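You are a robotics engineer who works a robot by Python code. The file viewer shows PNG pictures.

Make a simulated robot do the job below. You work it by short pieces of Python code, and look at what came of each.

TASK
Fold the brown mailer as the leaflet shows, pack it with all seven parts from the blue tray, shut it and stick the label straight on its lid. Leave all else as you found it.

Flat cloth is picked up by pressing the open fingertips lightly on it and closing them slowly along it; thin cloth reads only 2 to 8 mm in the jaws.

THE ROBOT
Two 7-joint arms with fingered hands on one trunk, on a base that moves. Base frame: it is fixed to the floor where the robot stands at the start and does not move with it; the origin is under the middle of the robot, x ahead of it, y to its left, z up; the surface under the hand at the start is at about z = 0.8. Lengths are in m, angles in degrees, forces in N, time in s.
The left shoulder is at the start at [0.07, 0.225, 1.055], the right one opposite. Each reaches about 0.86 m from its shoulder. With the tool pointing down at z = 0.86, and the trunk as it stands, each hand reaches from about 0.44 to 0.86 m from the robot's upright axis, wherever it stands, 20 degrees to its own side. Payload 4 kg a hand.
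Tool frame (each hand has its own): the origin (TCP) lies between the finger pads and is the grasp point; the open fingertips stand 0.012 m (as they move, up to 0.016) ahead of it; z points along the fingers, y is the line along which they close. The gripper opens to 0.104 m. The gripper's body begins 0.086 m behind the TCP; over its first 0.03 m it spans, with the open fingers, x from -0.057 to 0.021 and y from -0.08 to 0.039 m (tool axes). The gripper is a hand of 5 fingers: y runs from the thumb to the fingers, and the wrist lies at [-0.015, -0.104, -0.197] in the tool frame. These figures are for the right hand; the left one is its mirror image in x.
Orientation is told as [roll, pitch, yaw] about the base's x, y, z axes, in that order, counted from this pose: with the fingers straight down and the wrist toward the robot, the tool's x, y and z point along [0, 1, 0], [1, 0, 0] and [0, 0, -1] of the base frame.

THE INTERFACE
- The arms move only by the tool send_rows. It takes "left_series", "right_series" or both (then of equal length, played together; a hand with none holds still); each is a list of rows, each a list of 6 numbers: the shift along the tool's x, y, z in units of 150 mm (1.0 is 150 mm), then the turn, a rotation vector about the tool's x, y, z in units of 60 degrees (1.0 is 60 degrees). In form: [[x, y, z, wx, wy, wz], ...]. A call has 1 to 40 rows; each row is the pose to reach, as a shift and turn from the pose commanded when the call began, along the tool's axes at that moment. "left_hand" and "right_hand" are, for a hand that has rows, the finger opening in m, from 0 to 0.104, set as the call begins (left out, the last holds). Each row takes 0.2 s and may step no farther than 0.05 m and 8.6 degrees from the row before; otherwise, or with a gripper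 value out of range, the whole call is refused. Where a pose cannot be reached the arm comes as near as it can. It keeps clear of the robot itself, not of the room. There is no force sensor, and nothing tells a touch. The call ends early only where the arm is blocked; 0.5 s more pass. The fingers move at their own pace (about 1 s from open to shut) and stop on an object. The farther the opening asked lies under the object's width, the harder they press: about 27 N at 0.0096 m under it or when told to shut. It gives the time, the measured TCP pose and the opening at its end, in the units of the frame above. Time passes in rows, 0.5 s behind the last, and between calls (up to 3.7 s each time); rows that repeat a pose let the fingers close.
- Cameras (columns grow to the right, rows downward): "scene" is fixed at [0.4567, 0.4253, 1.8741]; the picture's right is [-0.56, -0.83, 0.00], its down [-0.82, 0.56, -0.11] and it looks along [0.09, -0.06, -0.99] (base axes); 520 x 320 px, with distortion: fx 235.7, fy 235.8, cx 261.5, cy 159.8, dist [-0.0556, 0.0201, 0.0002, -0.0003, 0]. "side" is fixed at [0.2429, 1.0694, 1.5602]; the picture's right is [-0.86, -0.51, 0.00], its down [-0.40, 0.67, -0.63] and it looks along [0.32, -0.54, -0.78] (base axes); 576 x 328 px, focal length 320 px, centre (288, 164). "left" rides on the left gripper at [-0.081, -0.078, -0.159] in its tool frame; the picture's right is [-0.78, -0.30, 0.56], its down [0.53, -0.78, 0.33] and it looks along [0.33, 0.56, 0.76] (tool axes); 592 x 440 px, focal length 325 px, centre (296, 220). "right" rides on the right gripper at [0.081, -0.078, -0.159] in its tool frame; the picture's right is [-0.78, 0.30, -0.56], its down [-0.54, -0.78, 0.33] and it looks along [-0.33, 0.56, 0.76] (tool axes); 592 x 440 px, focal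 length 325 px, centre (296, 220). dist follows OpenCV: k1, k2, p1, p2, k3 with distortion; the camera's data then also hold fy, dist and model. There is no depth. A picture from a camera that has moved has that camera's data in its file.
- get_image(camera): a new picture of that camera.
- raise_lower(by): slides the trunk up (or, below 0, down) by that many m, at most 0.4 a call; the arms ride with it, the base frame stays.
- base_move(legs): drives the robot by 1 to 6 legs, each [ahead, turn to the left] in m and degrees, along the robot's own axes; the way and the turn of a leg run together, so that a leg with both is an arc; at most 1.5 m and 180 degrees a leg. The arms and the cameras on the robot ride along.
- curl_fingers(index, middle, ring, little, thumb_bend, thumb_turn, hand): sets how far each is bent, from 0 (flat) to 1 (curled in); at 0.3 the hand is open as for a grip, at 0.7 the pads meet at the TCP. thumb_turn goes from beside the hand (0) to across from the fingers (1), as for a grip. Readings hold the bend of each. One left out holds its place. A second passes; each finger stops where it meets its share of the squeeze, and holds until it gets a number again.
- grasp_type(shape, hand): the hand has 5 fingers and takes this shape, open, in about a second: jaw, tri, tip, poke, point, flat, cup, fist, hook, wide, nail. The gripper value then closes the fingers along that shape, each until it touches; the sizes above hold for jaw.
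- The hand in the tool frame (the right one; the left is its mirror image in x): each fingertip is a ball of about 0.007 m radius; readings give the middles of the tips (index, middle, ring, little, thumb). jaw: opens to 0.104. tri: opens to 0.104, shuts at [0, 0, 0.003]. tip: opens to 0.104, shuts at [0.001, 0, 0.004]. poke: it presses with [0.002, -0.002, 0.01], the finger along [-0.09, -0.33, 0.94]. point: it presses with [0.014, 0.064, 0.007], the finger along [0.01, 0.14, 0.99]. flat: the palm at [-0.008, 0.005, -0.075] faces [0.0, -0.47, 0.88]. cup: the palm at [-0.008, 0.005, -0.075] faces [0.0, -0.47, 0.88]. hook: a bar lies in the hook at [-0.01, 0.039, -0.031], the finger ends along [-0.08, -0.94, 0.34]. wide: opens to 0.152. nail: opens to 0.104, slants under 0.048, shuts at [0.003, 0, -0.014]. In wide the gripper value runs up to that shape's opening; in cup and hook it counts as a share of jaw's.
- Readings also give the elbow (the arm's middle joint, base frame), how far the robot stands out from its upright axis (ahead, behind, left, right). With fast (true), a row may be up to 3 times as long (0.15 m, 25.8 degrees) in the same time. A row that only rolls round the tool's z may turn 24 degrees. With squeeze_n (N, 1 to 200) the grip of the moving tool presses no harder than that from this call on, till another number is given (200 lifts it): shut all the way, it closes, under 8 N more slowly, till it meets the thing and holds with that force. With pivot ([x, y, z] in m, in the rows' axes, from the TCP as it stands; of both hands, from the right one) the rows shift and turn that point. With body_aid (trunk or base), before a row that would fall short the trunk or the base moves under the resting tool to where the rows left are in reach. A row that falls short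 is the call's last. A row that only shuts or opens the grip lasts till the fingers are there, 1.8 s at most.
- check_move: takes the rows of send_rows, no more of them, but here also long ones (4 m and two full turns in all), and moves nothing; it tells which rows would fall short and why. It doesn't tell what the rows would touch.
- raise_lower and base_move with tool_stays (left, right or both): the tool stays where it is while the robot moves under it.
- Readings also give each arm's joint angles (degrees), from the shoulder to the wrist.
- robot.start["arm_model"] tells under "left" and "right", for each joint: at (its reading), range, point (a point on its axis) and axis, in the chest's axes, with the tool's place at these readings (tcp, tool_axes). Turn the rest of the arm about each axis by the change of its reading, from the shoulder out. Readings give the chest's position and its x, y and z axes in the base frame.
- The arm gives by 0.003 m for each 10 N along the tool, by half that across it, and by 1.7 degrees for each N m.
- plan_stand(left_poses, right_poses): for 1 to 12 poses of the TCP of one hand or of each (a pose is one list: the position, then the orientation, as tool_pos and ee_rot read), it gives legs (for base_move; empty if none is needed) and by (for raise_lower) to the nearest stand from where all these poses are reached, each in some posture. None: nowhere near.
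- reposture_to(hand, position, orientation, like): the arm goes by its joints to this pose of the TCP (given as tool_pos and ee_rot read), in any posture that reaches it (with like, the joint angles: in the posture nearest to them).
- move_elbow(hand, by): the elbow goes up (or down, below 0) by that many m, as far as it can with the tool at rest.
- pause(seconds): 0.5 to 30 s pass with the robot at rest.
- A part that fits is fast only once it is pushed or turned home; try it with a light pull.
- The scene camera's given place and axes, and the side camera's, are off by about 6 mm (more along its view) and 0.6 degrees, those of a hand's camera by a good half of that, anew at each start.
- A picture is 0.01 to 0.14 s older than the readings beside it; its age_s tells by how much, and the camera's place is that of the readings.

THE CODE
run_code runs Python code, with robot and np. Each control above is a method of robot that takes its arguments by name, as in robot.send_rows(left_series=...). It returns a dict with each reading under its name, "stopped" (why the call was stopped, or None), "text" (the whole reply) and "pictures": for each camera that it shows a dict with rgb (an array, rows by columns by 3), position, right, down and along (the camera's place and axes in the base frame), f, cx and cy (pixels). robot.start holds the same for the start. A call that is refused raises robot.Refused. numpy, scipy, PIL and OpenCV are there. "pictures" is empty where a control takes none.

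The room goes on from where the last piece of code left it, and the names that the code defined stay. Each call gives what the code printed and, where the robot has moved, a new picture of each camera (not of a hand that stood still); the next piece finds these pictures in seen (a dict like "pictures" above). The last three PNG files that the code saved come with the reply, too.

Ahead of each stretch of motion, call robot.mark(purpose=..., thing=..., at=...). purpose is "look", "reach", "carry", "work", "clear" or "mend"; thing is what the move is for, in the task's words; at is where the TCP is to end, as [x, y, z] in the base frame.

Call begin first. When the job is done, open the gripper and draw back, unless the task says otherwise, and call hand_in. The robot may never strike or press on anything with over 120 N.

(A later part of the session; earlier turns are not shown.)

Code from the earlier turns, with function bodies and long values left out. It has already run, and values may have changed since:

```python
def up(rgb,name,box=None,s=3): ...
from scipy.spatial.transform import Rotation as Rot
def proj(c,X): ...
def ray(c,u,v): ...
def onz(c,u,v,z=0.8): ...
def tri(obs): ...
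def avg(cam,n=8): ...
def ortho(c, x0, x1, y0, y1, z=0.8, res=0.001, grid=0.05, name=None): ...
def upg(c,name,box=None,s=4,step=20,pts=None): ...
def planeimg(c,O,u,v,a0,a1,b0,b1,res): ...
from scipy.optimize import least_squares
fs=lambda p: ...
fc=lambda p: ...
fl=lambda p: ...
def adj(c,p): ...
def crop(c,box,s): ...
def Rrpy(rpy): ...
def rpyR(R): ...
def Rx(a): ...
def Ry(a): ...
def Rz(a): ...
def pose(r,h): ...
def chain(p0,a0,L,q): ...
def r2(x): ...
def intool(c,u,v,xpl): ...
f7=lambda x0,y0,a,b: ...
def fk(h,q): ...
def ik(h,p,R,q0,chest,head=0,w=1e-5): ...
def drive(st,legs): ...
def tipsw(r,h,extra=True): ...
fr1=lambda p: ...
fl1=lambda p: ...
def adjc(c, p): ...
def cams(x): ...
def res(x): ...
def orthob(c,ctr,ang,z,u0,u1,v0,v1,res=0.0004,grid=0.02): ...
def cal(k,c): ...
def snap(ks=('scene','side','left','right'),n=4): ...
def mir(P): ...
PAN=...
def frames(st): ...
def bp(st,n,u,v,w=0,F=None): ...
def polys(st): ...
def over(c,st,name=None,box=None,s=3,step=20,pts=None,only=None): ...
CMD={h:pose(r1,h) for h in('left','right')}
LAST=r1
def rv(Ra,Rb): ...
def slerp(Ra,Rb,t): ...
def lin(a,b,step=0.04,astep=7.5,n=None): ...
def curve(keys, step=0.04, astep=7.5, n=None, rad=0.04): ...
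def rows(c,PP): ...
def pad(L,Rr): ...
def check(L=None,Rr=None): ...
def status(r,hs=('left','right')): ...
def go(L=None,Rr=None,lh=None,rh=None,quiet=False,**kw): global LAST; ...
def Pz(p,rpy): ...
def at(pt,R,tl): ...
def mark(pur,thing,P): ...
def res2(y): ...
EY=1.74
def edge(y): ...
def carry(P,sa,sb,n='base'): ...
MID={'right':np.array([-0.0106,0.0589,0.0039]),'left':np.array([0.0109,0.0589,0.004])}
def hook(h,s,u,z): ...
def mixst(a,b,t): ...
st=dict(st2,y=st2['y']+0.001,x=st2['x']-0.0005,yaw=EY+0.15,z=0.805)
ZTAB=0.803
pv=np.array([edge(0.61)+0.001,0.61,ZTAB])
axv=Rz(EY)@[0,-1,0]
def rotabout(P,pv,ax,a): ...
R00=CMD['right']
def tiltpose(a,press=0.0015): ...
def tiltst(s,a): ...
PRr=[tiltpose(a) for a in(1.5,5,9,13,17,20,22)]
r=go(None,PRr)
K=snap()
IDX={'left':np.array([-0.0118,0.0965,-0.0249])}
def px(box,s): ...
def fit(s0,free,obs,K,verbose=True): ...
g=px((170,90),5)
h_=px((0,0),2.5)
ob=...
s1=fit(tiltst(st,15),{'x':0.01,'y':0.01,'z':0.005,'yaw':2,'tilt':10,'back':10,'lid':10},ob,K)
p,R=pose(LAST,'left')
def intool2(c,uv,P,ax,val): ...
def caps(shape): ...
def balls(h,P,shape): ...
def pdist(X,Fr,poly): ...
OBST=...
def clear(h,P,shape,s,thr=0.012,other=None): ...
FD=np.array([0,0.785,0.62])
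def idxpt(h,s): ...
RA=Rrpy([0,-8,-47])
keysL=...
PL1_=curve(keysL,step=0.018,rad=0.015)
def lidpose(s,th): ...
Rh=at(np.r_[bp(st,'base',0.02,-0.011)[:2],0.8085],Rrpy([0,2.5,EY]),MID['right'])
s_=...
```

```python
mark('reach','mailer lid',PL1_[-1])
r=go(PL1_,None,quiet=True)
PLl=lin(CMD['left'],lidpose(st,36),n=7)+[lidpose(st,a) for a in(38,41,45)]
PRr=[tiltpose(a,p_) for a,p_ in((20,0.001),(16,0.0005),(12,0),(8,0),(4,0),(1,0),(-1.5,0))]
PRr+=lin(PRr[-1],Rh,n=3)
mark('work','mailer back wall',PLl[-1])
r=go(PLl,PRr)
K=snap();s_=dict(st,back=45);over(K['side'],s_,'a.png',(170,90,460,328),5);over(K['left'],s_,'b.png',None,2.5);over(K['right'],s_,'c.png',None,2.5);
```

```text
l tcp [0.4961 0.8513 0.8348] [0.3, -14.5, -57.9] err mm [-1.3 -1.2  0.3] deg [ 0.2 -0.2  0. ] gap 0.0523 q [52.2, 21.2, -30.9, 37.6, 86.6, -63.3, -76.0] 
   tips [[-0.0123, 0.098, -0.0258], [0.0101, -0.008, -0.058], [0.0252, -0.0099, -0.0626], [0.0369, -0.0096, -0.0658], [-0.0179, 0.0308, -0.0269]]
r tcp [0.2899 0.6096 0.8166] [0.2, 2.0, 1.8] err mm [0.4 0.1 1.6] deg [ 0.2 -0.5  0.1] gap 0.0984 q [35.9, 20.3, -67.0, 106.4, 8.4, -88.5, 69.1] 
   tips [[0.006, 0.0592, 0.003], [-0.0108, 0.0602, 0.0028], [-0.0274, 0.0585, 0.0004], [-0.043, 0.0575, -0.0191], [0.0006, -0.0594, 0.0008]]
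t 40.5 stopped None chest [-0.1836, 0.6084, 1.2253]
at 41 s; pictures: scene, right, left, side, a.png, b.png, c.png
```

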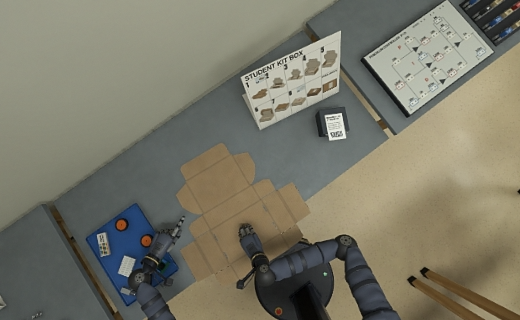

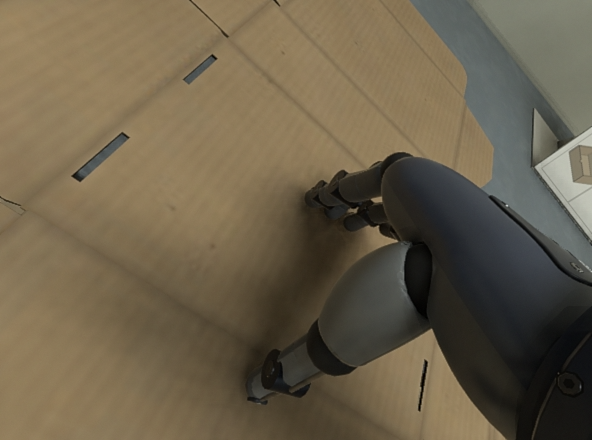

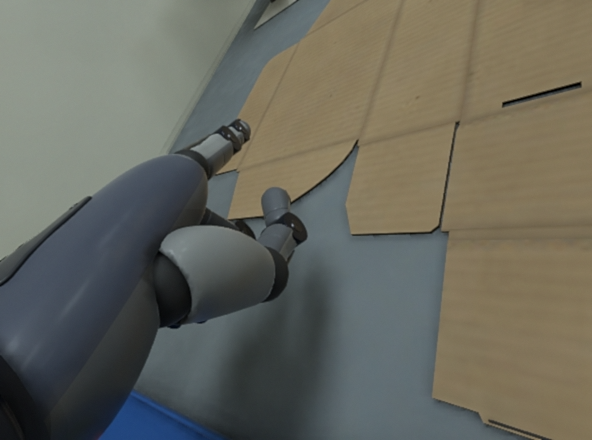

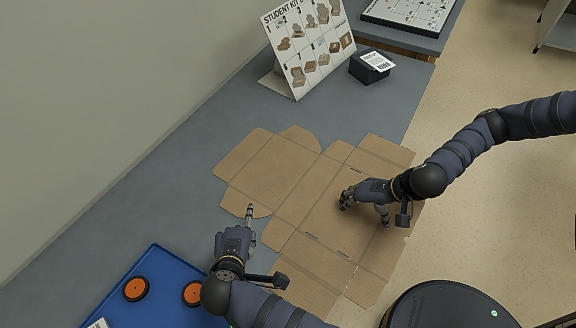

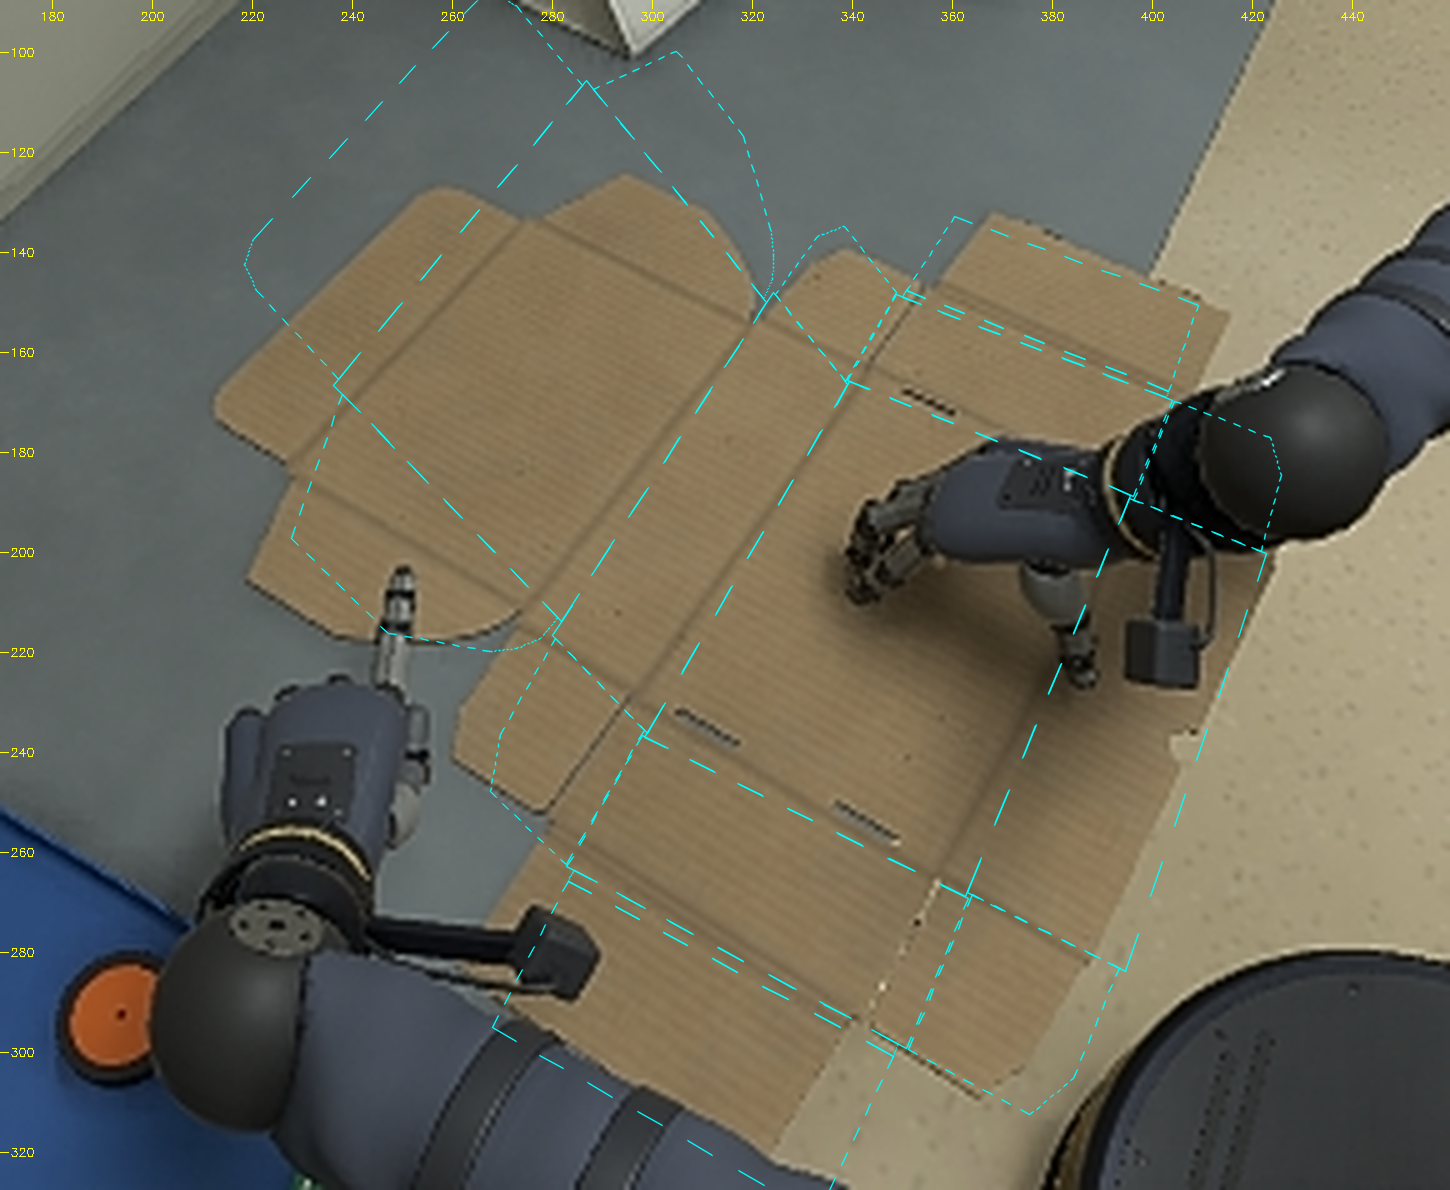

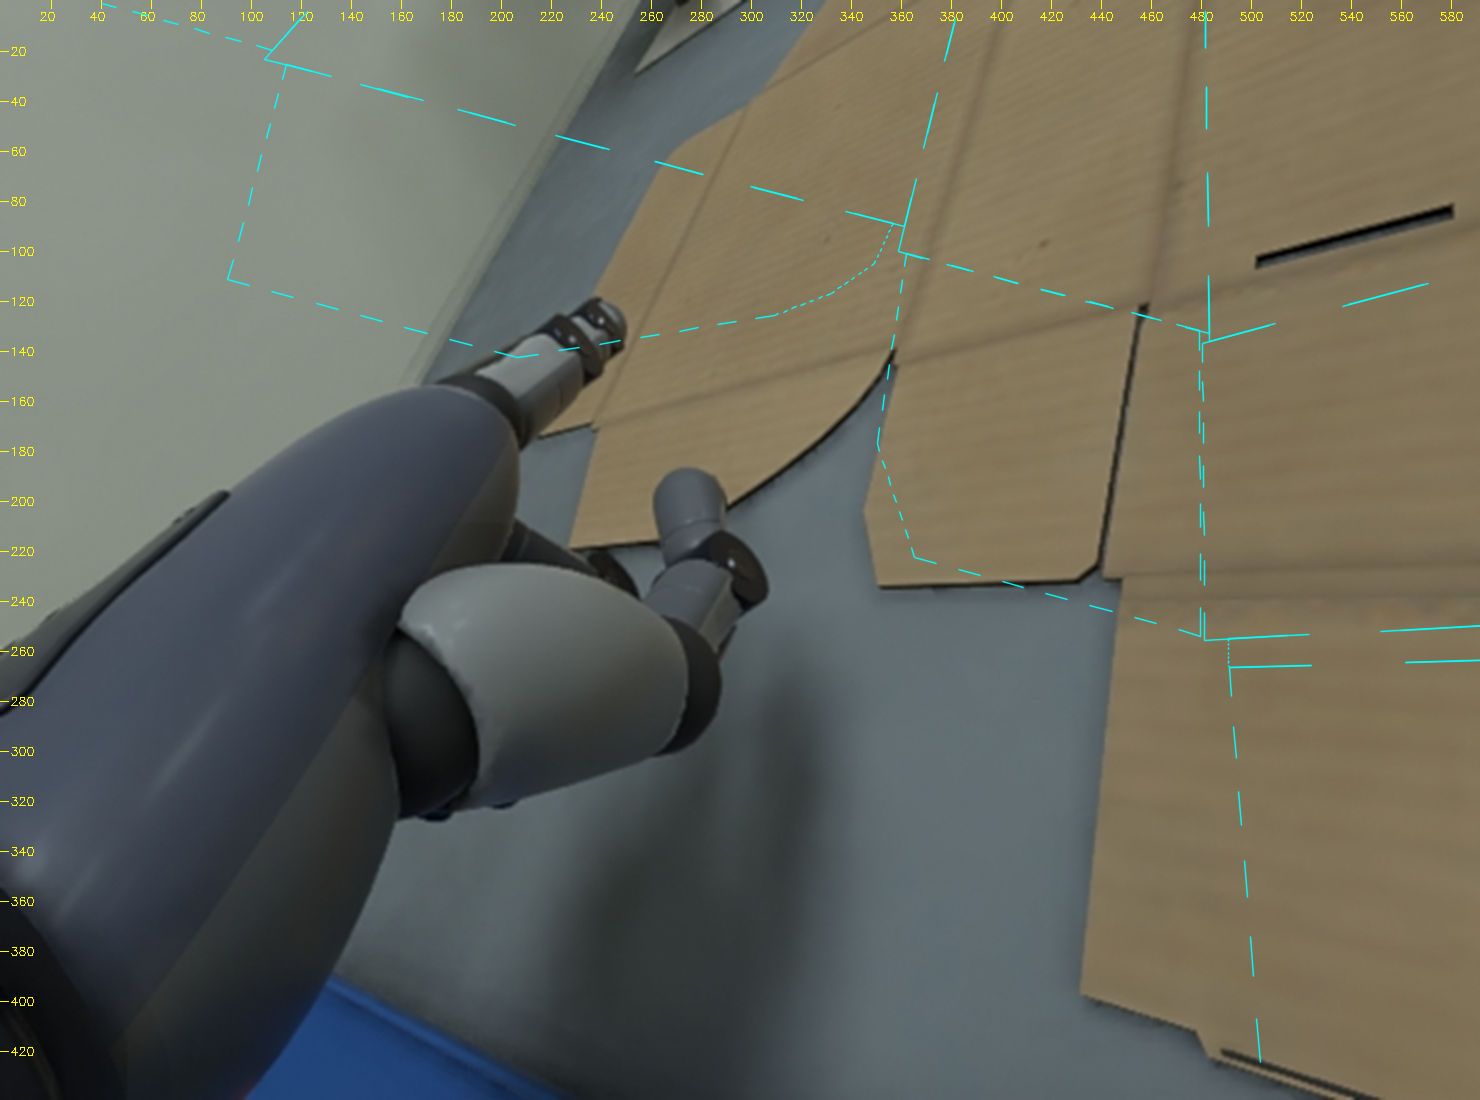

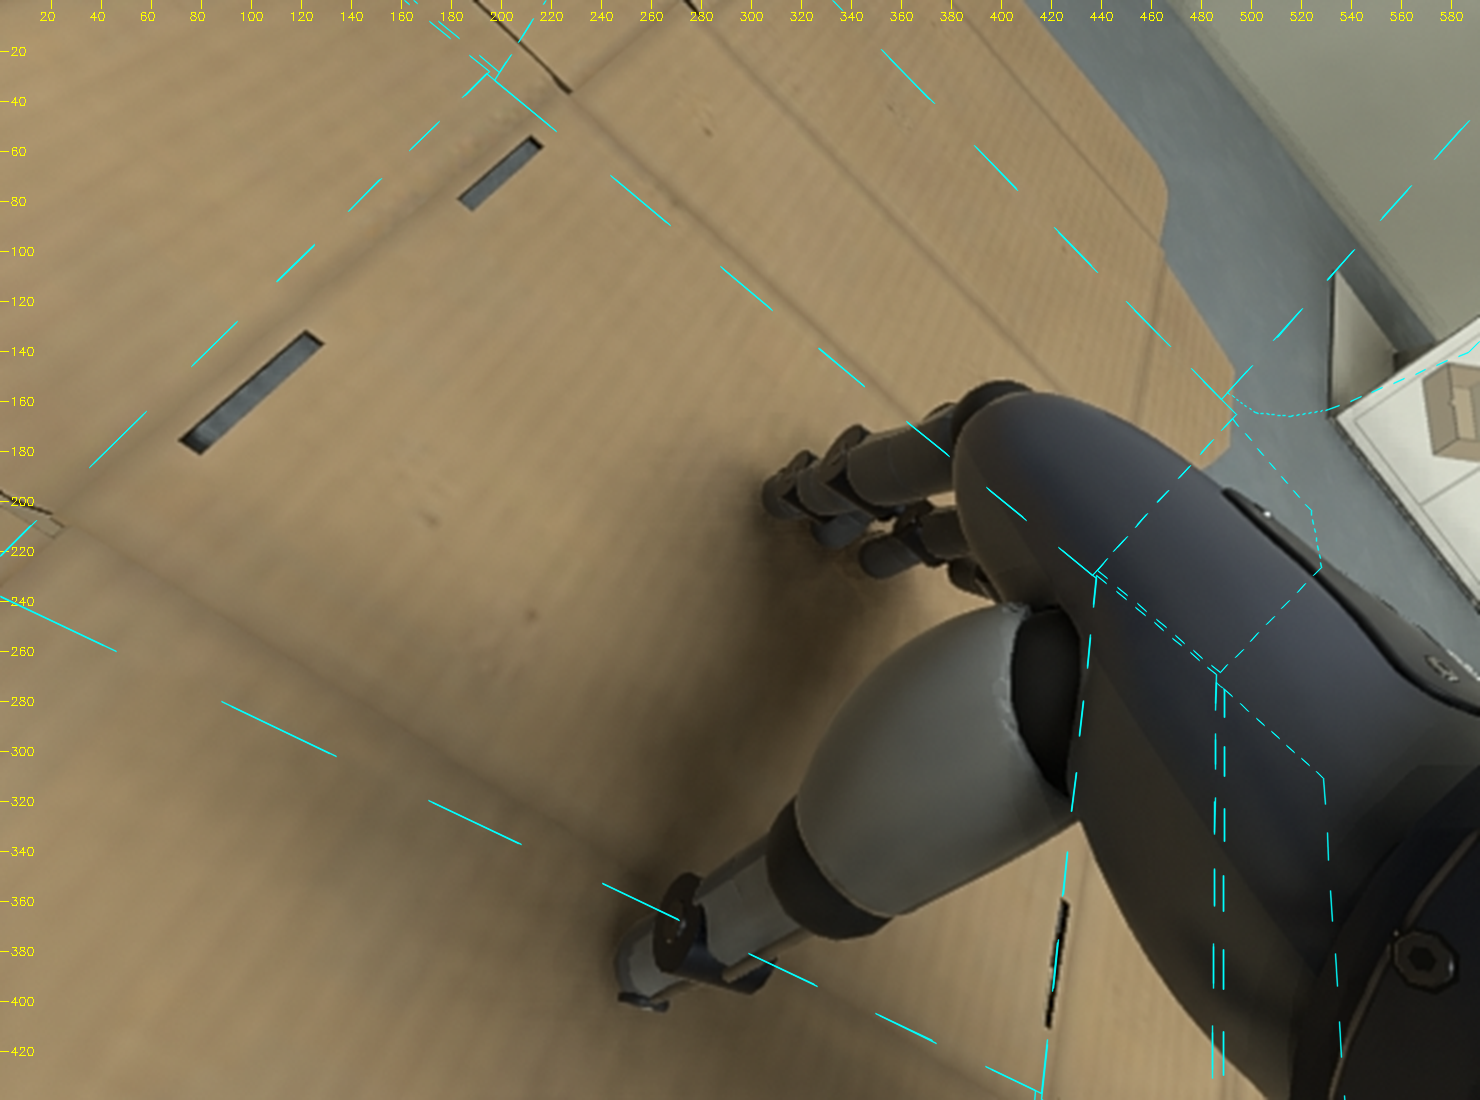

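```python
ob=[('side','dustL',0.301,0.19,g(245,578)),('side','dustR',0.301,-0.19,g(626,174)),('side','base',0.0885,0.131,g(630,692)),('side','innR',0.0805,-0.293,g(993,213)),('side','innR',-0.0805,-0.293,g(1231,314)),('side','base',-0.0885,0.131,g(938,879)),
('left','dustL',0.301,0.19,h_(568,548)),('left','base',0.0885,0.131,h_(1144,305)),('left','innL',0.0805,0.293,h_(1081,992)),('left','ebL',0.146,0.211,h_(879,587)),('right','base',0.0885,0.131,h_(570,93)),('right','base',0.046,0.127,h_(501,173)),('right','base',-0.046,0.127,h_(255,389)),('right','base',-0.046,-0.127,h_(1057,960))]
s1=fit(st,{'x':0.02,'y':0.02,'z':0.002,'yaw':6,'back':3},ob,K)
st=dict(s1,back=0,z=0.805)
for v_ in(0.25,0.19,0,-0.19,-0.25):
    p=bp(st,'base',-0.0865,v_);print(v_,round(edge(p[1])-p[0],4))
```

```text
{'x': 0.332, 'y': 0.6023, 'z': 0.8052, 'yaw': -2.8, 'back': 0.8} res [1.1 0.5 1.3 0.4 0.2 1.4 0.3 1.1 1.  1.  0.6 0.4 0.8 0.6]
0.25 0.0168
0.19 0.0216
0 0.0366
-0.19 0.0516
-0.25 0.0563
at 41 s; pictures: none, as the robot has not moved
```

```python
mark('mend','mailer back wall',CMD['left'])
r=robot.base_move(legs=[[0.085,0]],tool_stays='both');LAST=r;status(r);print(r['robot x, y, heading'])
```

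```text
l tcp [0.4985 0.8489 0.835 ] [-0.1, -14.6, -58.4] err mm [ 1.1 -3.6  0.5] deg [-0.1  0.  -0.6] gap 0.0523 q [35.1, 34.0, -31.0, 71.0, 86.4, -59.8, -60.1] 
   tips [[-0.0123, 0.098, -0.0258], [0.0101, -0.008, -0.058], [0.0252, -0.0099, -0.0626], [0.0369, -0.0096, -0.0658], [-0.0179, 0.0308, -0.0269]]
r tcp [0.2914 0.6098 0.816 ] [0.3, 2.0, 2.0] err mm [1.9 0.3 1. ] deg [ 0.3 -0.5  0.2] gap 0.0985 q [29.1, 22.7, -72.1, 119.7, 1.1, -96.6, 74.6] 
   tips [[0.006, 0.0592, 0.003], [-0.0112, 0.0585, 0.0038], [-0.0274, 0.0585, 0.0004], [-0.043, 0.0575, -0.0191], [0.0, -0.0597, 0.0018]]
t 43.2 stopped None chest [-0.0982, 0.6123, 1.2257]
[-0.1006, 0.6102, 2.9]
at 43 s; pictures: scene, side
```

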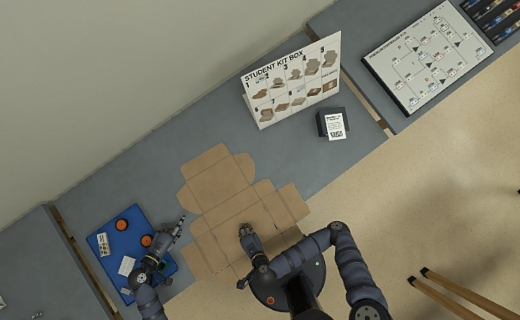

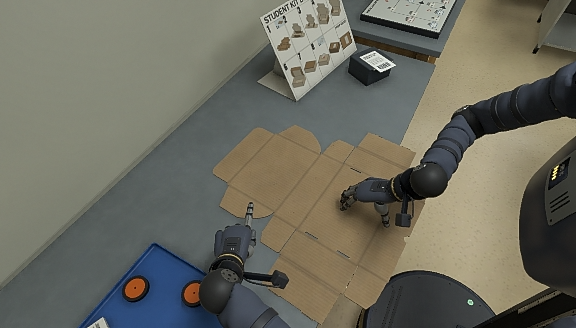

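```python
CMD['left']=(CMD['left'][0]+[0.001,-0.002,0],Rz(-0.4)@CMD['left'][1]);CMD['right']=(CMD['right'][0]+[0.001,0,0],CMD['right'][1])
def tiltst(s,a):
    c_,Rr=rotabout((np.array([s['x'],s['y'],s['z']]),Rz(s['yaw'])),pv,axv,a);e=Rot.from_matrix(Rr).as_euler('xyz',degrees=True)
    return dict(s,x=c_[0],y=c_[1],z=c_[2],tilt=-e[1],roll=e[0],yaw=e[2])
TH=np.array([0,-0.0597,0.002])
pt=bp(st,'base',-0.078,-0.02);pt[2]=0.8118
R00=at(pt,Rrpy([0,-1,EY]),TH);print(R00[0])
Lrd=at([0.535,0.865,0.935],Rrpy([0,-42,-64]),IDX['left'])
c=CMD['left'];PLl=curve([c,(c[0]+[0,0.04,0.04],c[1]),Lrd],n=6)
c=CMD['right'];PRr=curve([c,(c[0]+[0,0,0.008],c[1]),(R00[0]+[0,0,0.007],R00[1]),R00],n=5,rad=0.005)
PRr+=[tiltpose(a,p_) for a,p_ in((2,0.003),(6,0.0045),(11,0.005),(16,0.0055),(21,0.0055),(26,0.0055),(29.5,0.0055),(31,0.0055))]
for i,P in enumerate(pad(PLl,PRr)[0]): print(i,clear('left',P,'idx',tiltst(st,[0,0,0,0,0,1,5,10,15,20,25,29,31][i]),0.02))
check(PLl,PRr)
mark('work','brown mailer',PRr[-1])
r=go(PLl,PRr)
K=snap();s_=dict(tiltst(st,29),back=-2);over(K['side'],s_,'a.png',(170,60,460,328),4);over(K['left'],s_,'b.png',None,2.5);over(K['right'],s_,'c.png',None,2.5);
```

```text
[0.31276975 0.5879359  0.8148416 ]
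0 
1 
2 
3 
4 
5 
6 
7 
8 
9 
10 
11 
12 
13 rows: every row is in reach
left fingertips at the last pose, as now bent (base frame): [[0.535, 0.863, 0.937], [0.512, 0.962, 0.889], [0.523, 0.973, 0.892], [0.533, 0.981, 0.894], [0.508, 0.906, 0.893]]
right fingertips at the last pose, as now bent (base frame): [[0.355, 0.596, 0.855], [0.356, 0.579, 0.853], [0.355, 0.562, 0.857], [0.344, 0.546, 0.872], [0.256, 0.587, 0.792]]
l tcp [0.5222 0.9187 0.8522] [-0.1, -42.2, -64.2] err mm [ 0.7 -1.   0.3] deg [-0.2 -0.  -0.3] gap 0.0523 q [45.1, 27.2, -14.8, 27.7, 111.7, -82.7, -104.9] 
   tips [[-0.0102, 0.0982, -0.0267], [0.0101, -0.008, -0.058], [0.0252, -0.0099, -0.0626], [0.0369, -0.0096, -0.0658], [-0.0179, 0.0308, -0.0269]]
r tcp [0.3035 0.5887 0.8251] [0.2, -31.9, 2.0] err mm [-1.9  1.   1.7] deg [0.2 0.1 0.4] gap 0.0962 q [22.4, 29.1, -86.6, 119.1, -44.8, -88.6, 88.4] 
   tips [[0.006, 0.0592, 0.003], [-0.0109, 0.0591, 0.0031], [-0.0274, 0.0585, 0.0004], [-0.043, 0.0575, -0.0191], [0.0019, -0.0582, 0.0017]]
t 46.3 stopped None chest [-0.0985, 0.6118, 1.2254]
at 47 s; pictures: scene, right, left, side, a.png, b.png, c.png
```

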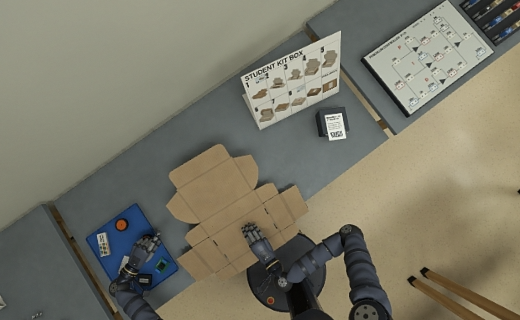

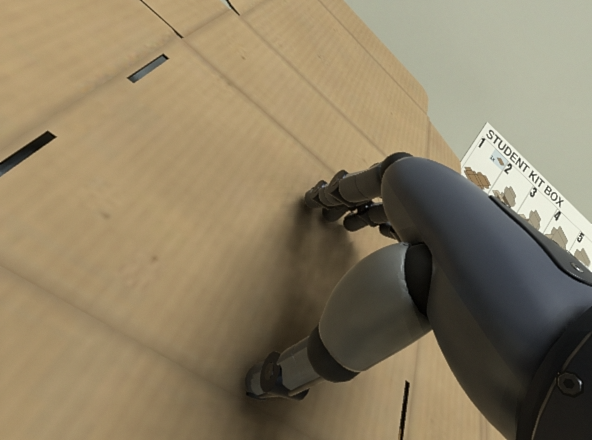

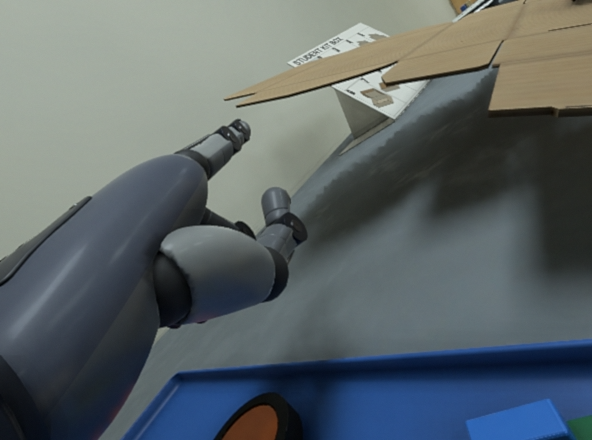

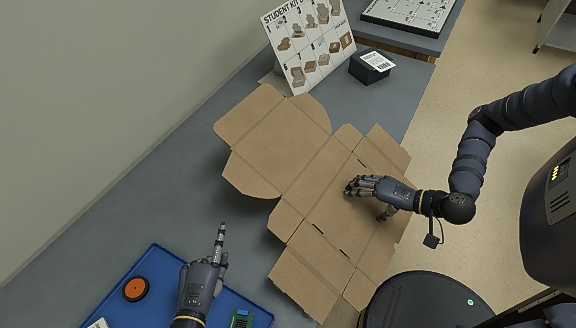

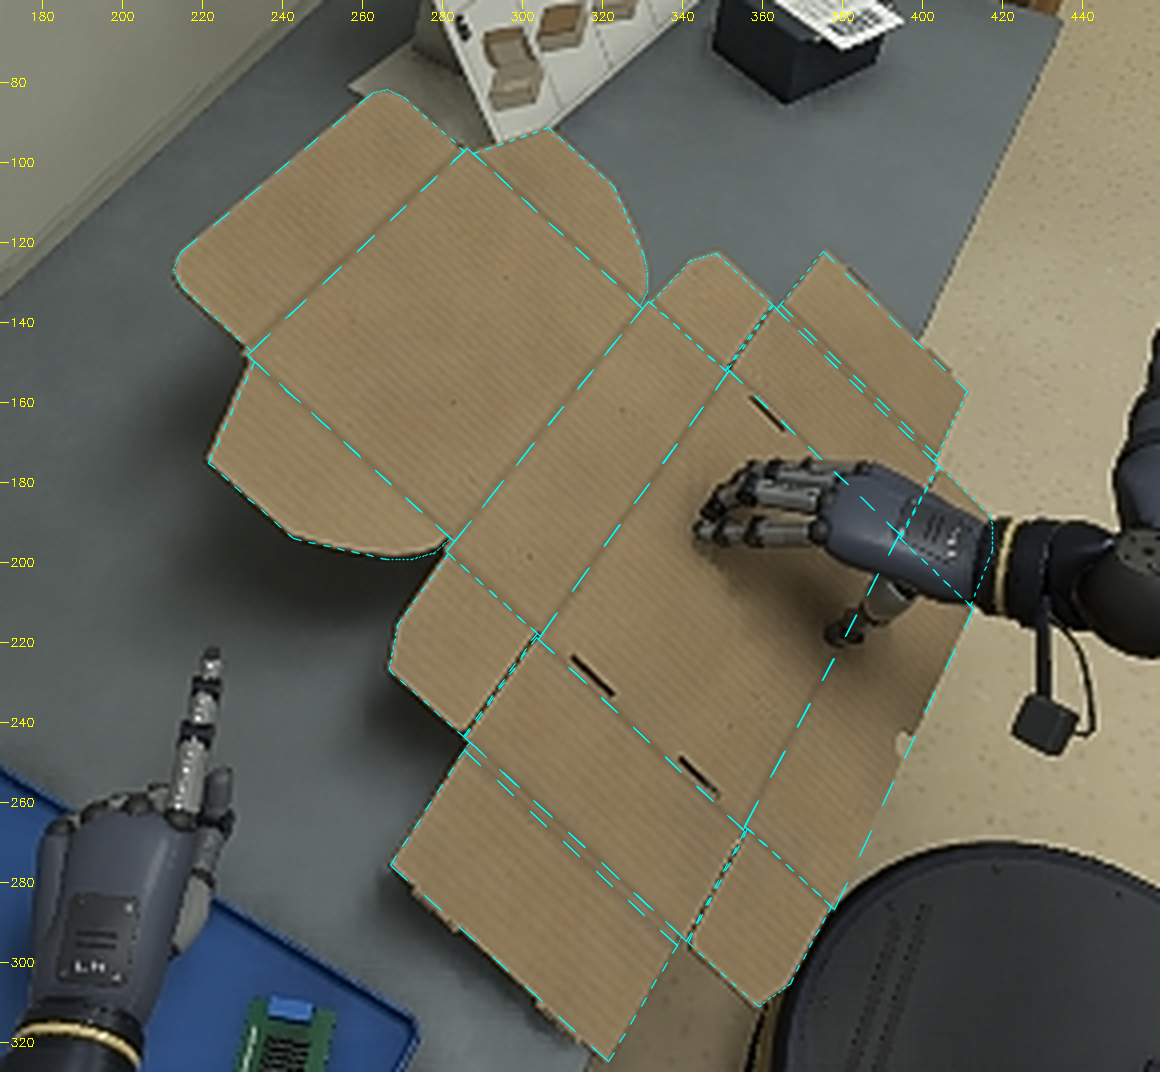

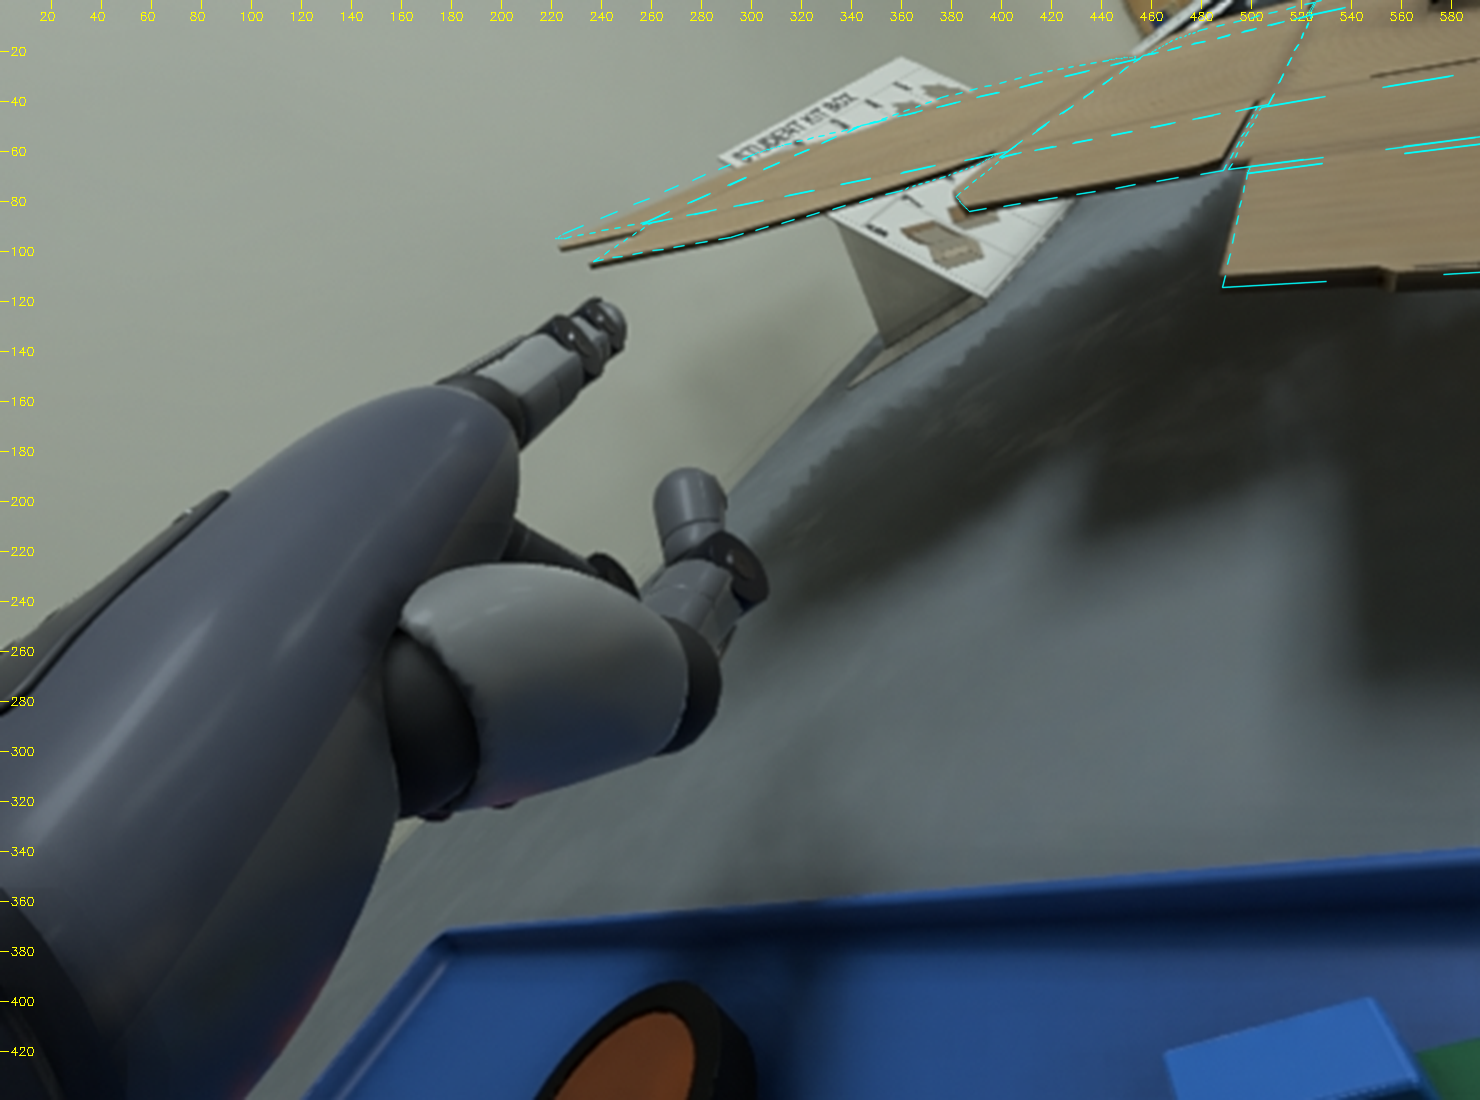

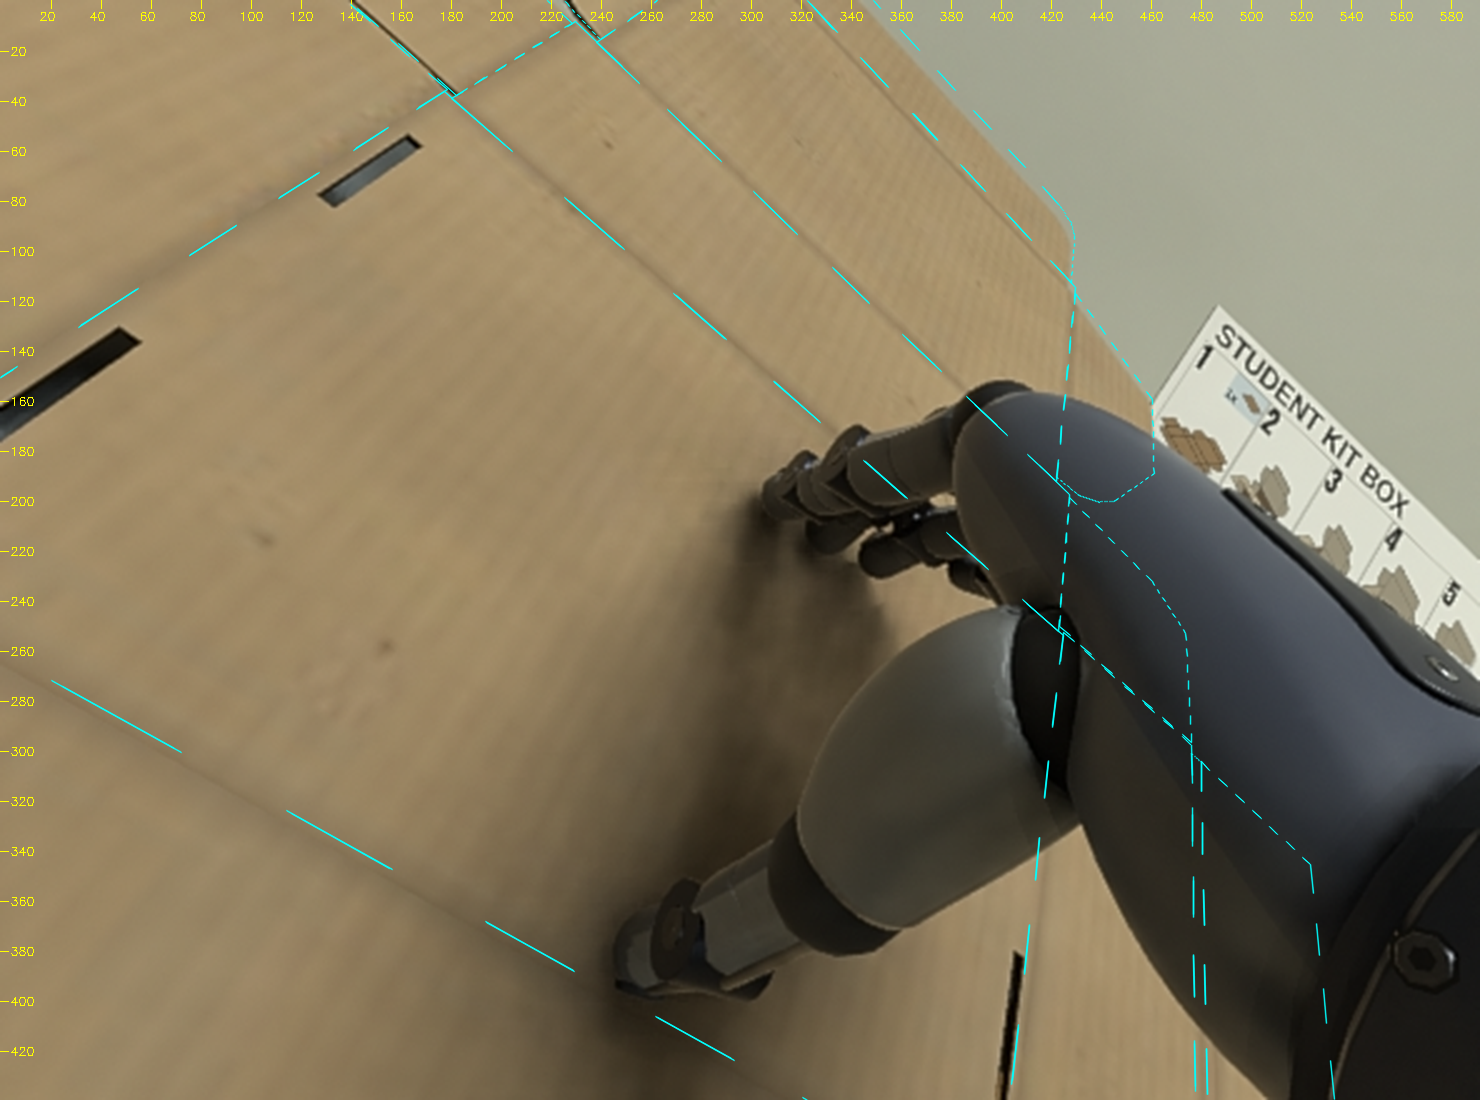

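```python
IDX={'left':np.array([-0.011,0.0975,-0.026])};IDX['right']=IDX['left']*[-1,1,1]
s1=dict(tiltst(st,29),back=-2.5)
pin=bp(s1,'lid',0.262,0.128);print(pin,bp(s1,'dustL',0.236,0.19))
Lin_=at([pin[0]+0.002,pin[1],0.926],Rrpy([0,-42,-68]),IDX['left'])
PL1_=curve([CMD['left'],at([0.535,0.82,0.925],Rrpy([0,-42,-66]),IDX['left']),Lin_],n=6)
for P in PL1_: print((P[0]+P[1]@IDX['left']).round(3),clear('left',P,'idx',s1,0.015))
def lidpose(s,th):
    yaw=np.interp(th,[45,60,75,90,130],[-70,-79,-86,-90,-88]);pit=np.interp(th,[45,70,90,110],[-42,-36,-26,-16])
    return at(bp(dict(s,back=th),'dustL',0.263,0.131,-0.0105),Rrpy([0,pit,yaw]),IDX['left'])
Rh=at(np.r_[bp(st,'base',0.02,-0.031)[:2],0.8080],Rrpy([0,2.5,EY]),MID['right'])
for th in(45,52,60,75,90,105,115,122):
    P=lidpose(st,th);s_=dict(st,back=th)
    q,e,_=ik('left',*P,np.array(LAST['left_joint angles']),np.array(LAST['chest position']),3.0)
    print(th,(P[0]+P[1]@IDX['left']).round(3),q.round(0),round(e,3),clear('left',P,'idx',s_,other=('right',Rh,0.104)))
check(PL1_+[lidpose(st,th) for th in range(48,125,7)])
```

```text
[0.56243348 0.71628872 0.95308962] [0.54158631 0.77954183 0.94390047]
[0.535 0.84  0.93 ] 
[0.538 0.815 0.926] 
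[0.544 0.79  0.925] index-dustL- 13
[0.55  0.765 0.926] index-dustL- 10
[0.557 0.741 0.926] index-dustL- 8
[0.564 0.716 0.926] index-dustL- 9, cam-innL+ 8
45 [0.557 0.723 0.922] [  47.   15.  -19.   27.  108.  -75. -105.] 0.0 index-lid- 5, index-dustL- -10
52 [0.542 0.723 0.938] [  47.   17.  -21.   33.  107.  -78. -100.] 0.0 index-lid- 5, index-dustL- -10, thumb-dustL- 7
60 [0.522 0.724 0.953] [ 47.  19. -23.  39. 106. -82. -96.] 0.0 index-lid- 5, index-dustL- -10, thumb-dustL- 3
75 [0.481 0.726 0.973] [ 44.  24. -25.  52. 105. -86. -89.] 0.0 index-lid- 5, index-dustL- -9, thumb-dustL- -4
90 [0.435 0.728 0.982] [ 41.  31. -27.  68. 103. -87. -80.] 0.0 index-lid- 5, index-dustL- -4, thumb-dustL- -9
105 [0.389 0.731 0.978] [ 35.  38. -27.  86.  99. -85. -70.] 0.0 index-lid- 5, index-dustL- -1, fist-dustL- 11, thumb-dustL+ -3
115 [0.36  0.732 0.969] [ 30.  42. -25.  94.  98. -83. -66.] 0.0 index-lid- 5, index-dustL- -0, fist-dustL- 8, thumb-dustL+ -1
122 [0.34  0.733 0.96 ] [ 25.  44. -24.  98.  98. -81. -66.] 0.0 index-lid- 5, index-dustL- -0, fist-dustL- 5, thumb-dustL+ 1
17 rows: every row is in reach
left fingertips at the last pose, as now bent (base frame): [[0.351, 0.732, 0.967], [0.37, 0.842, 0.967], [0.385, 0.846, 0.971], [0.397, 0.847, 0.975], [0.343, 0.796, 0.949]]
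at 49 s; pictures: scene, side
```

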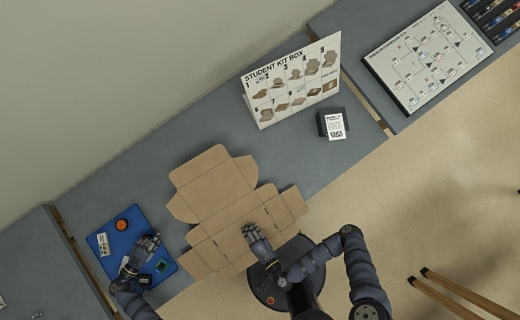

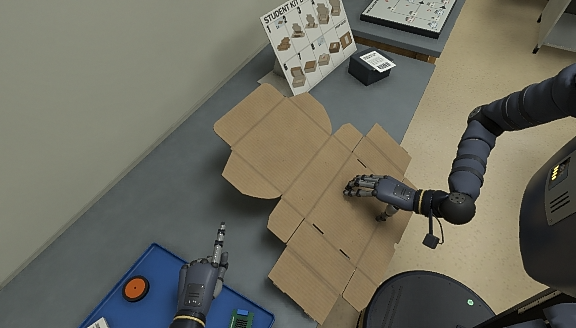

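```python
def lidpose(s,th):
    yaw=np.interp(th,[45,60,75,90,130],[-70,-79,-86,-90,-90]);pit=np.interp(th,[45,70,90,110],[-42,-38,-30,-22]);ro=np.interp(th,[45,60,75,90,120],[0,10,20,26,28])
    R=Rot.from_rotvec(np.radians(ro)*(Rz(s['yaw'])@[0,-1,0])).as_matrix()@Rrpy([0,pit,yaw])
    return at(bp(dict(s,back=th),'dustL',0.263,0.133,-0.0105),R,IDX['left'])
for th in(45,52,60,75,90,105,115,122):
    P=lidpose(st,th);s_=dict(st,back=th)
    print(th,clear('left',P,'idx',s_,other=('right',Rh,0.104)))
Lin_=at([0.563,0.722,0.926],Rrpy([0,-42,-68]),IDX['left'])
PL1_=curve([CMD['left'],at([0.535,0.82,0.925],Rrpy([0,-42,-66]),IDX['left']),Lin_],n=6)
mark('reach','mailer lid',Lin_)
r=go(PL1_,None,quiet=True)
PRr=[tiltpose(a,p_) for a,p_ in((29,0.005),(26,0.0045),(22,0.004),(18,0.0035),(14,0.003),(10,0.003),(6,0.003),(2.5,0.003),(0,0.003),(-1.5,0.002))]
mark('work','mailer back wall',PRr[-1])
r=go(None,PRr)
K=snap();s_=dict(st,back=45);over(K['side'],s_,'a.png',(170,60,460,328),4);over(K['left'],s_,'b.png',None,2.5);over(K['right'],s_,'c.png',None,2.5);
```

```text
45 index-lid- 7, index-dustL- -10
52 index-lid- 7, index-dustL- -10, thumb-dustL- 12
60 index-lid- 7, index-dustL- -10, thumb-dustL- 12
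75 index-lid- 7, index-dustL- -7, thumb-dustL- 11
90 index-lid- 7, index-dustL- -7, thumb-dustL- 5
105 index-lid- 7, index-dustL- -7, thumb-dustL- -4
115 index-lid- 7, index-dustL- -5, thumb-dustL- -5
122 index-lid- 7, index-dustL- -3, thumb-dustL+ -5
l tcp [0.5514 0.7749 0.8429] [-0.3, -42.3, -67.7] err mm [-1.2 -2.3  1.5] deg [-0.4  0.1  0.1] gap 0.0492 q [44.8, 14.9, -16.9, 32.5, 106.0, -72.8, -101.4] 
   tips [[-0.0129, 0.0945, -0.0231], [0.0101, -0.008, -0.058], [0.0252, -0.0099, -0.0626], [0.0369, -0.0096, -0.0658], [-0.0179, 0.0308, -0.0269]]
r tcp [0.3143 0.5876 0.819 ] [0.3, -1.0, 1.6] err mm [ 1.3 -0.3  6.9] deg [ 0.3 -1.5 -0.1] gap 0.104 q [29.0, 26.4, -70.2, 119.8, 0.0, -92.7, 73.5] 
   tips [[0.006, 0.0592, 0.003], [-0.0112, 0.0599, 0.0043], [-0.0274, 0.0585, 0.0004], [-0.043, 0.0575, -0.0191], [0.0002, -0.0599, 0.0015]]
t 52.6 stopped None chest [-0.0986, 0.612, 1.226]
at 53 s; pictures: scene, right, left, side, a.png, b.png, c.png
```

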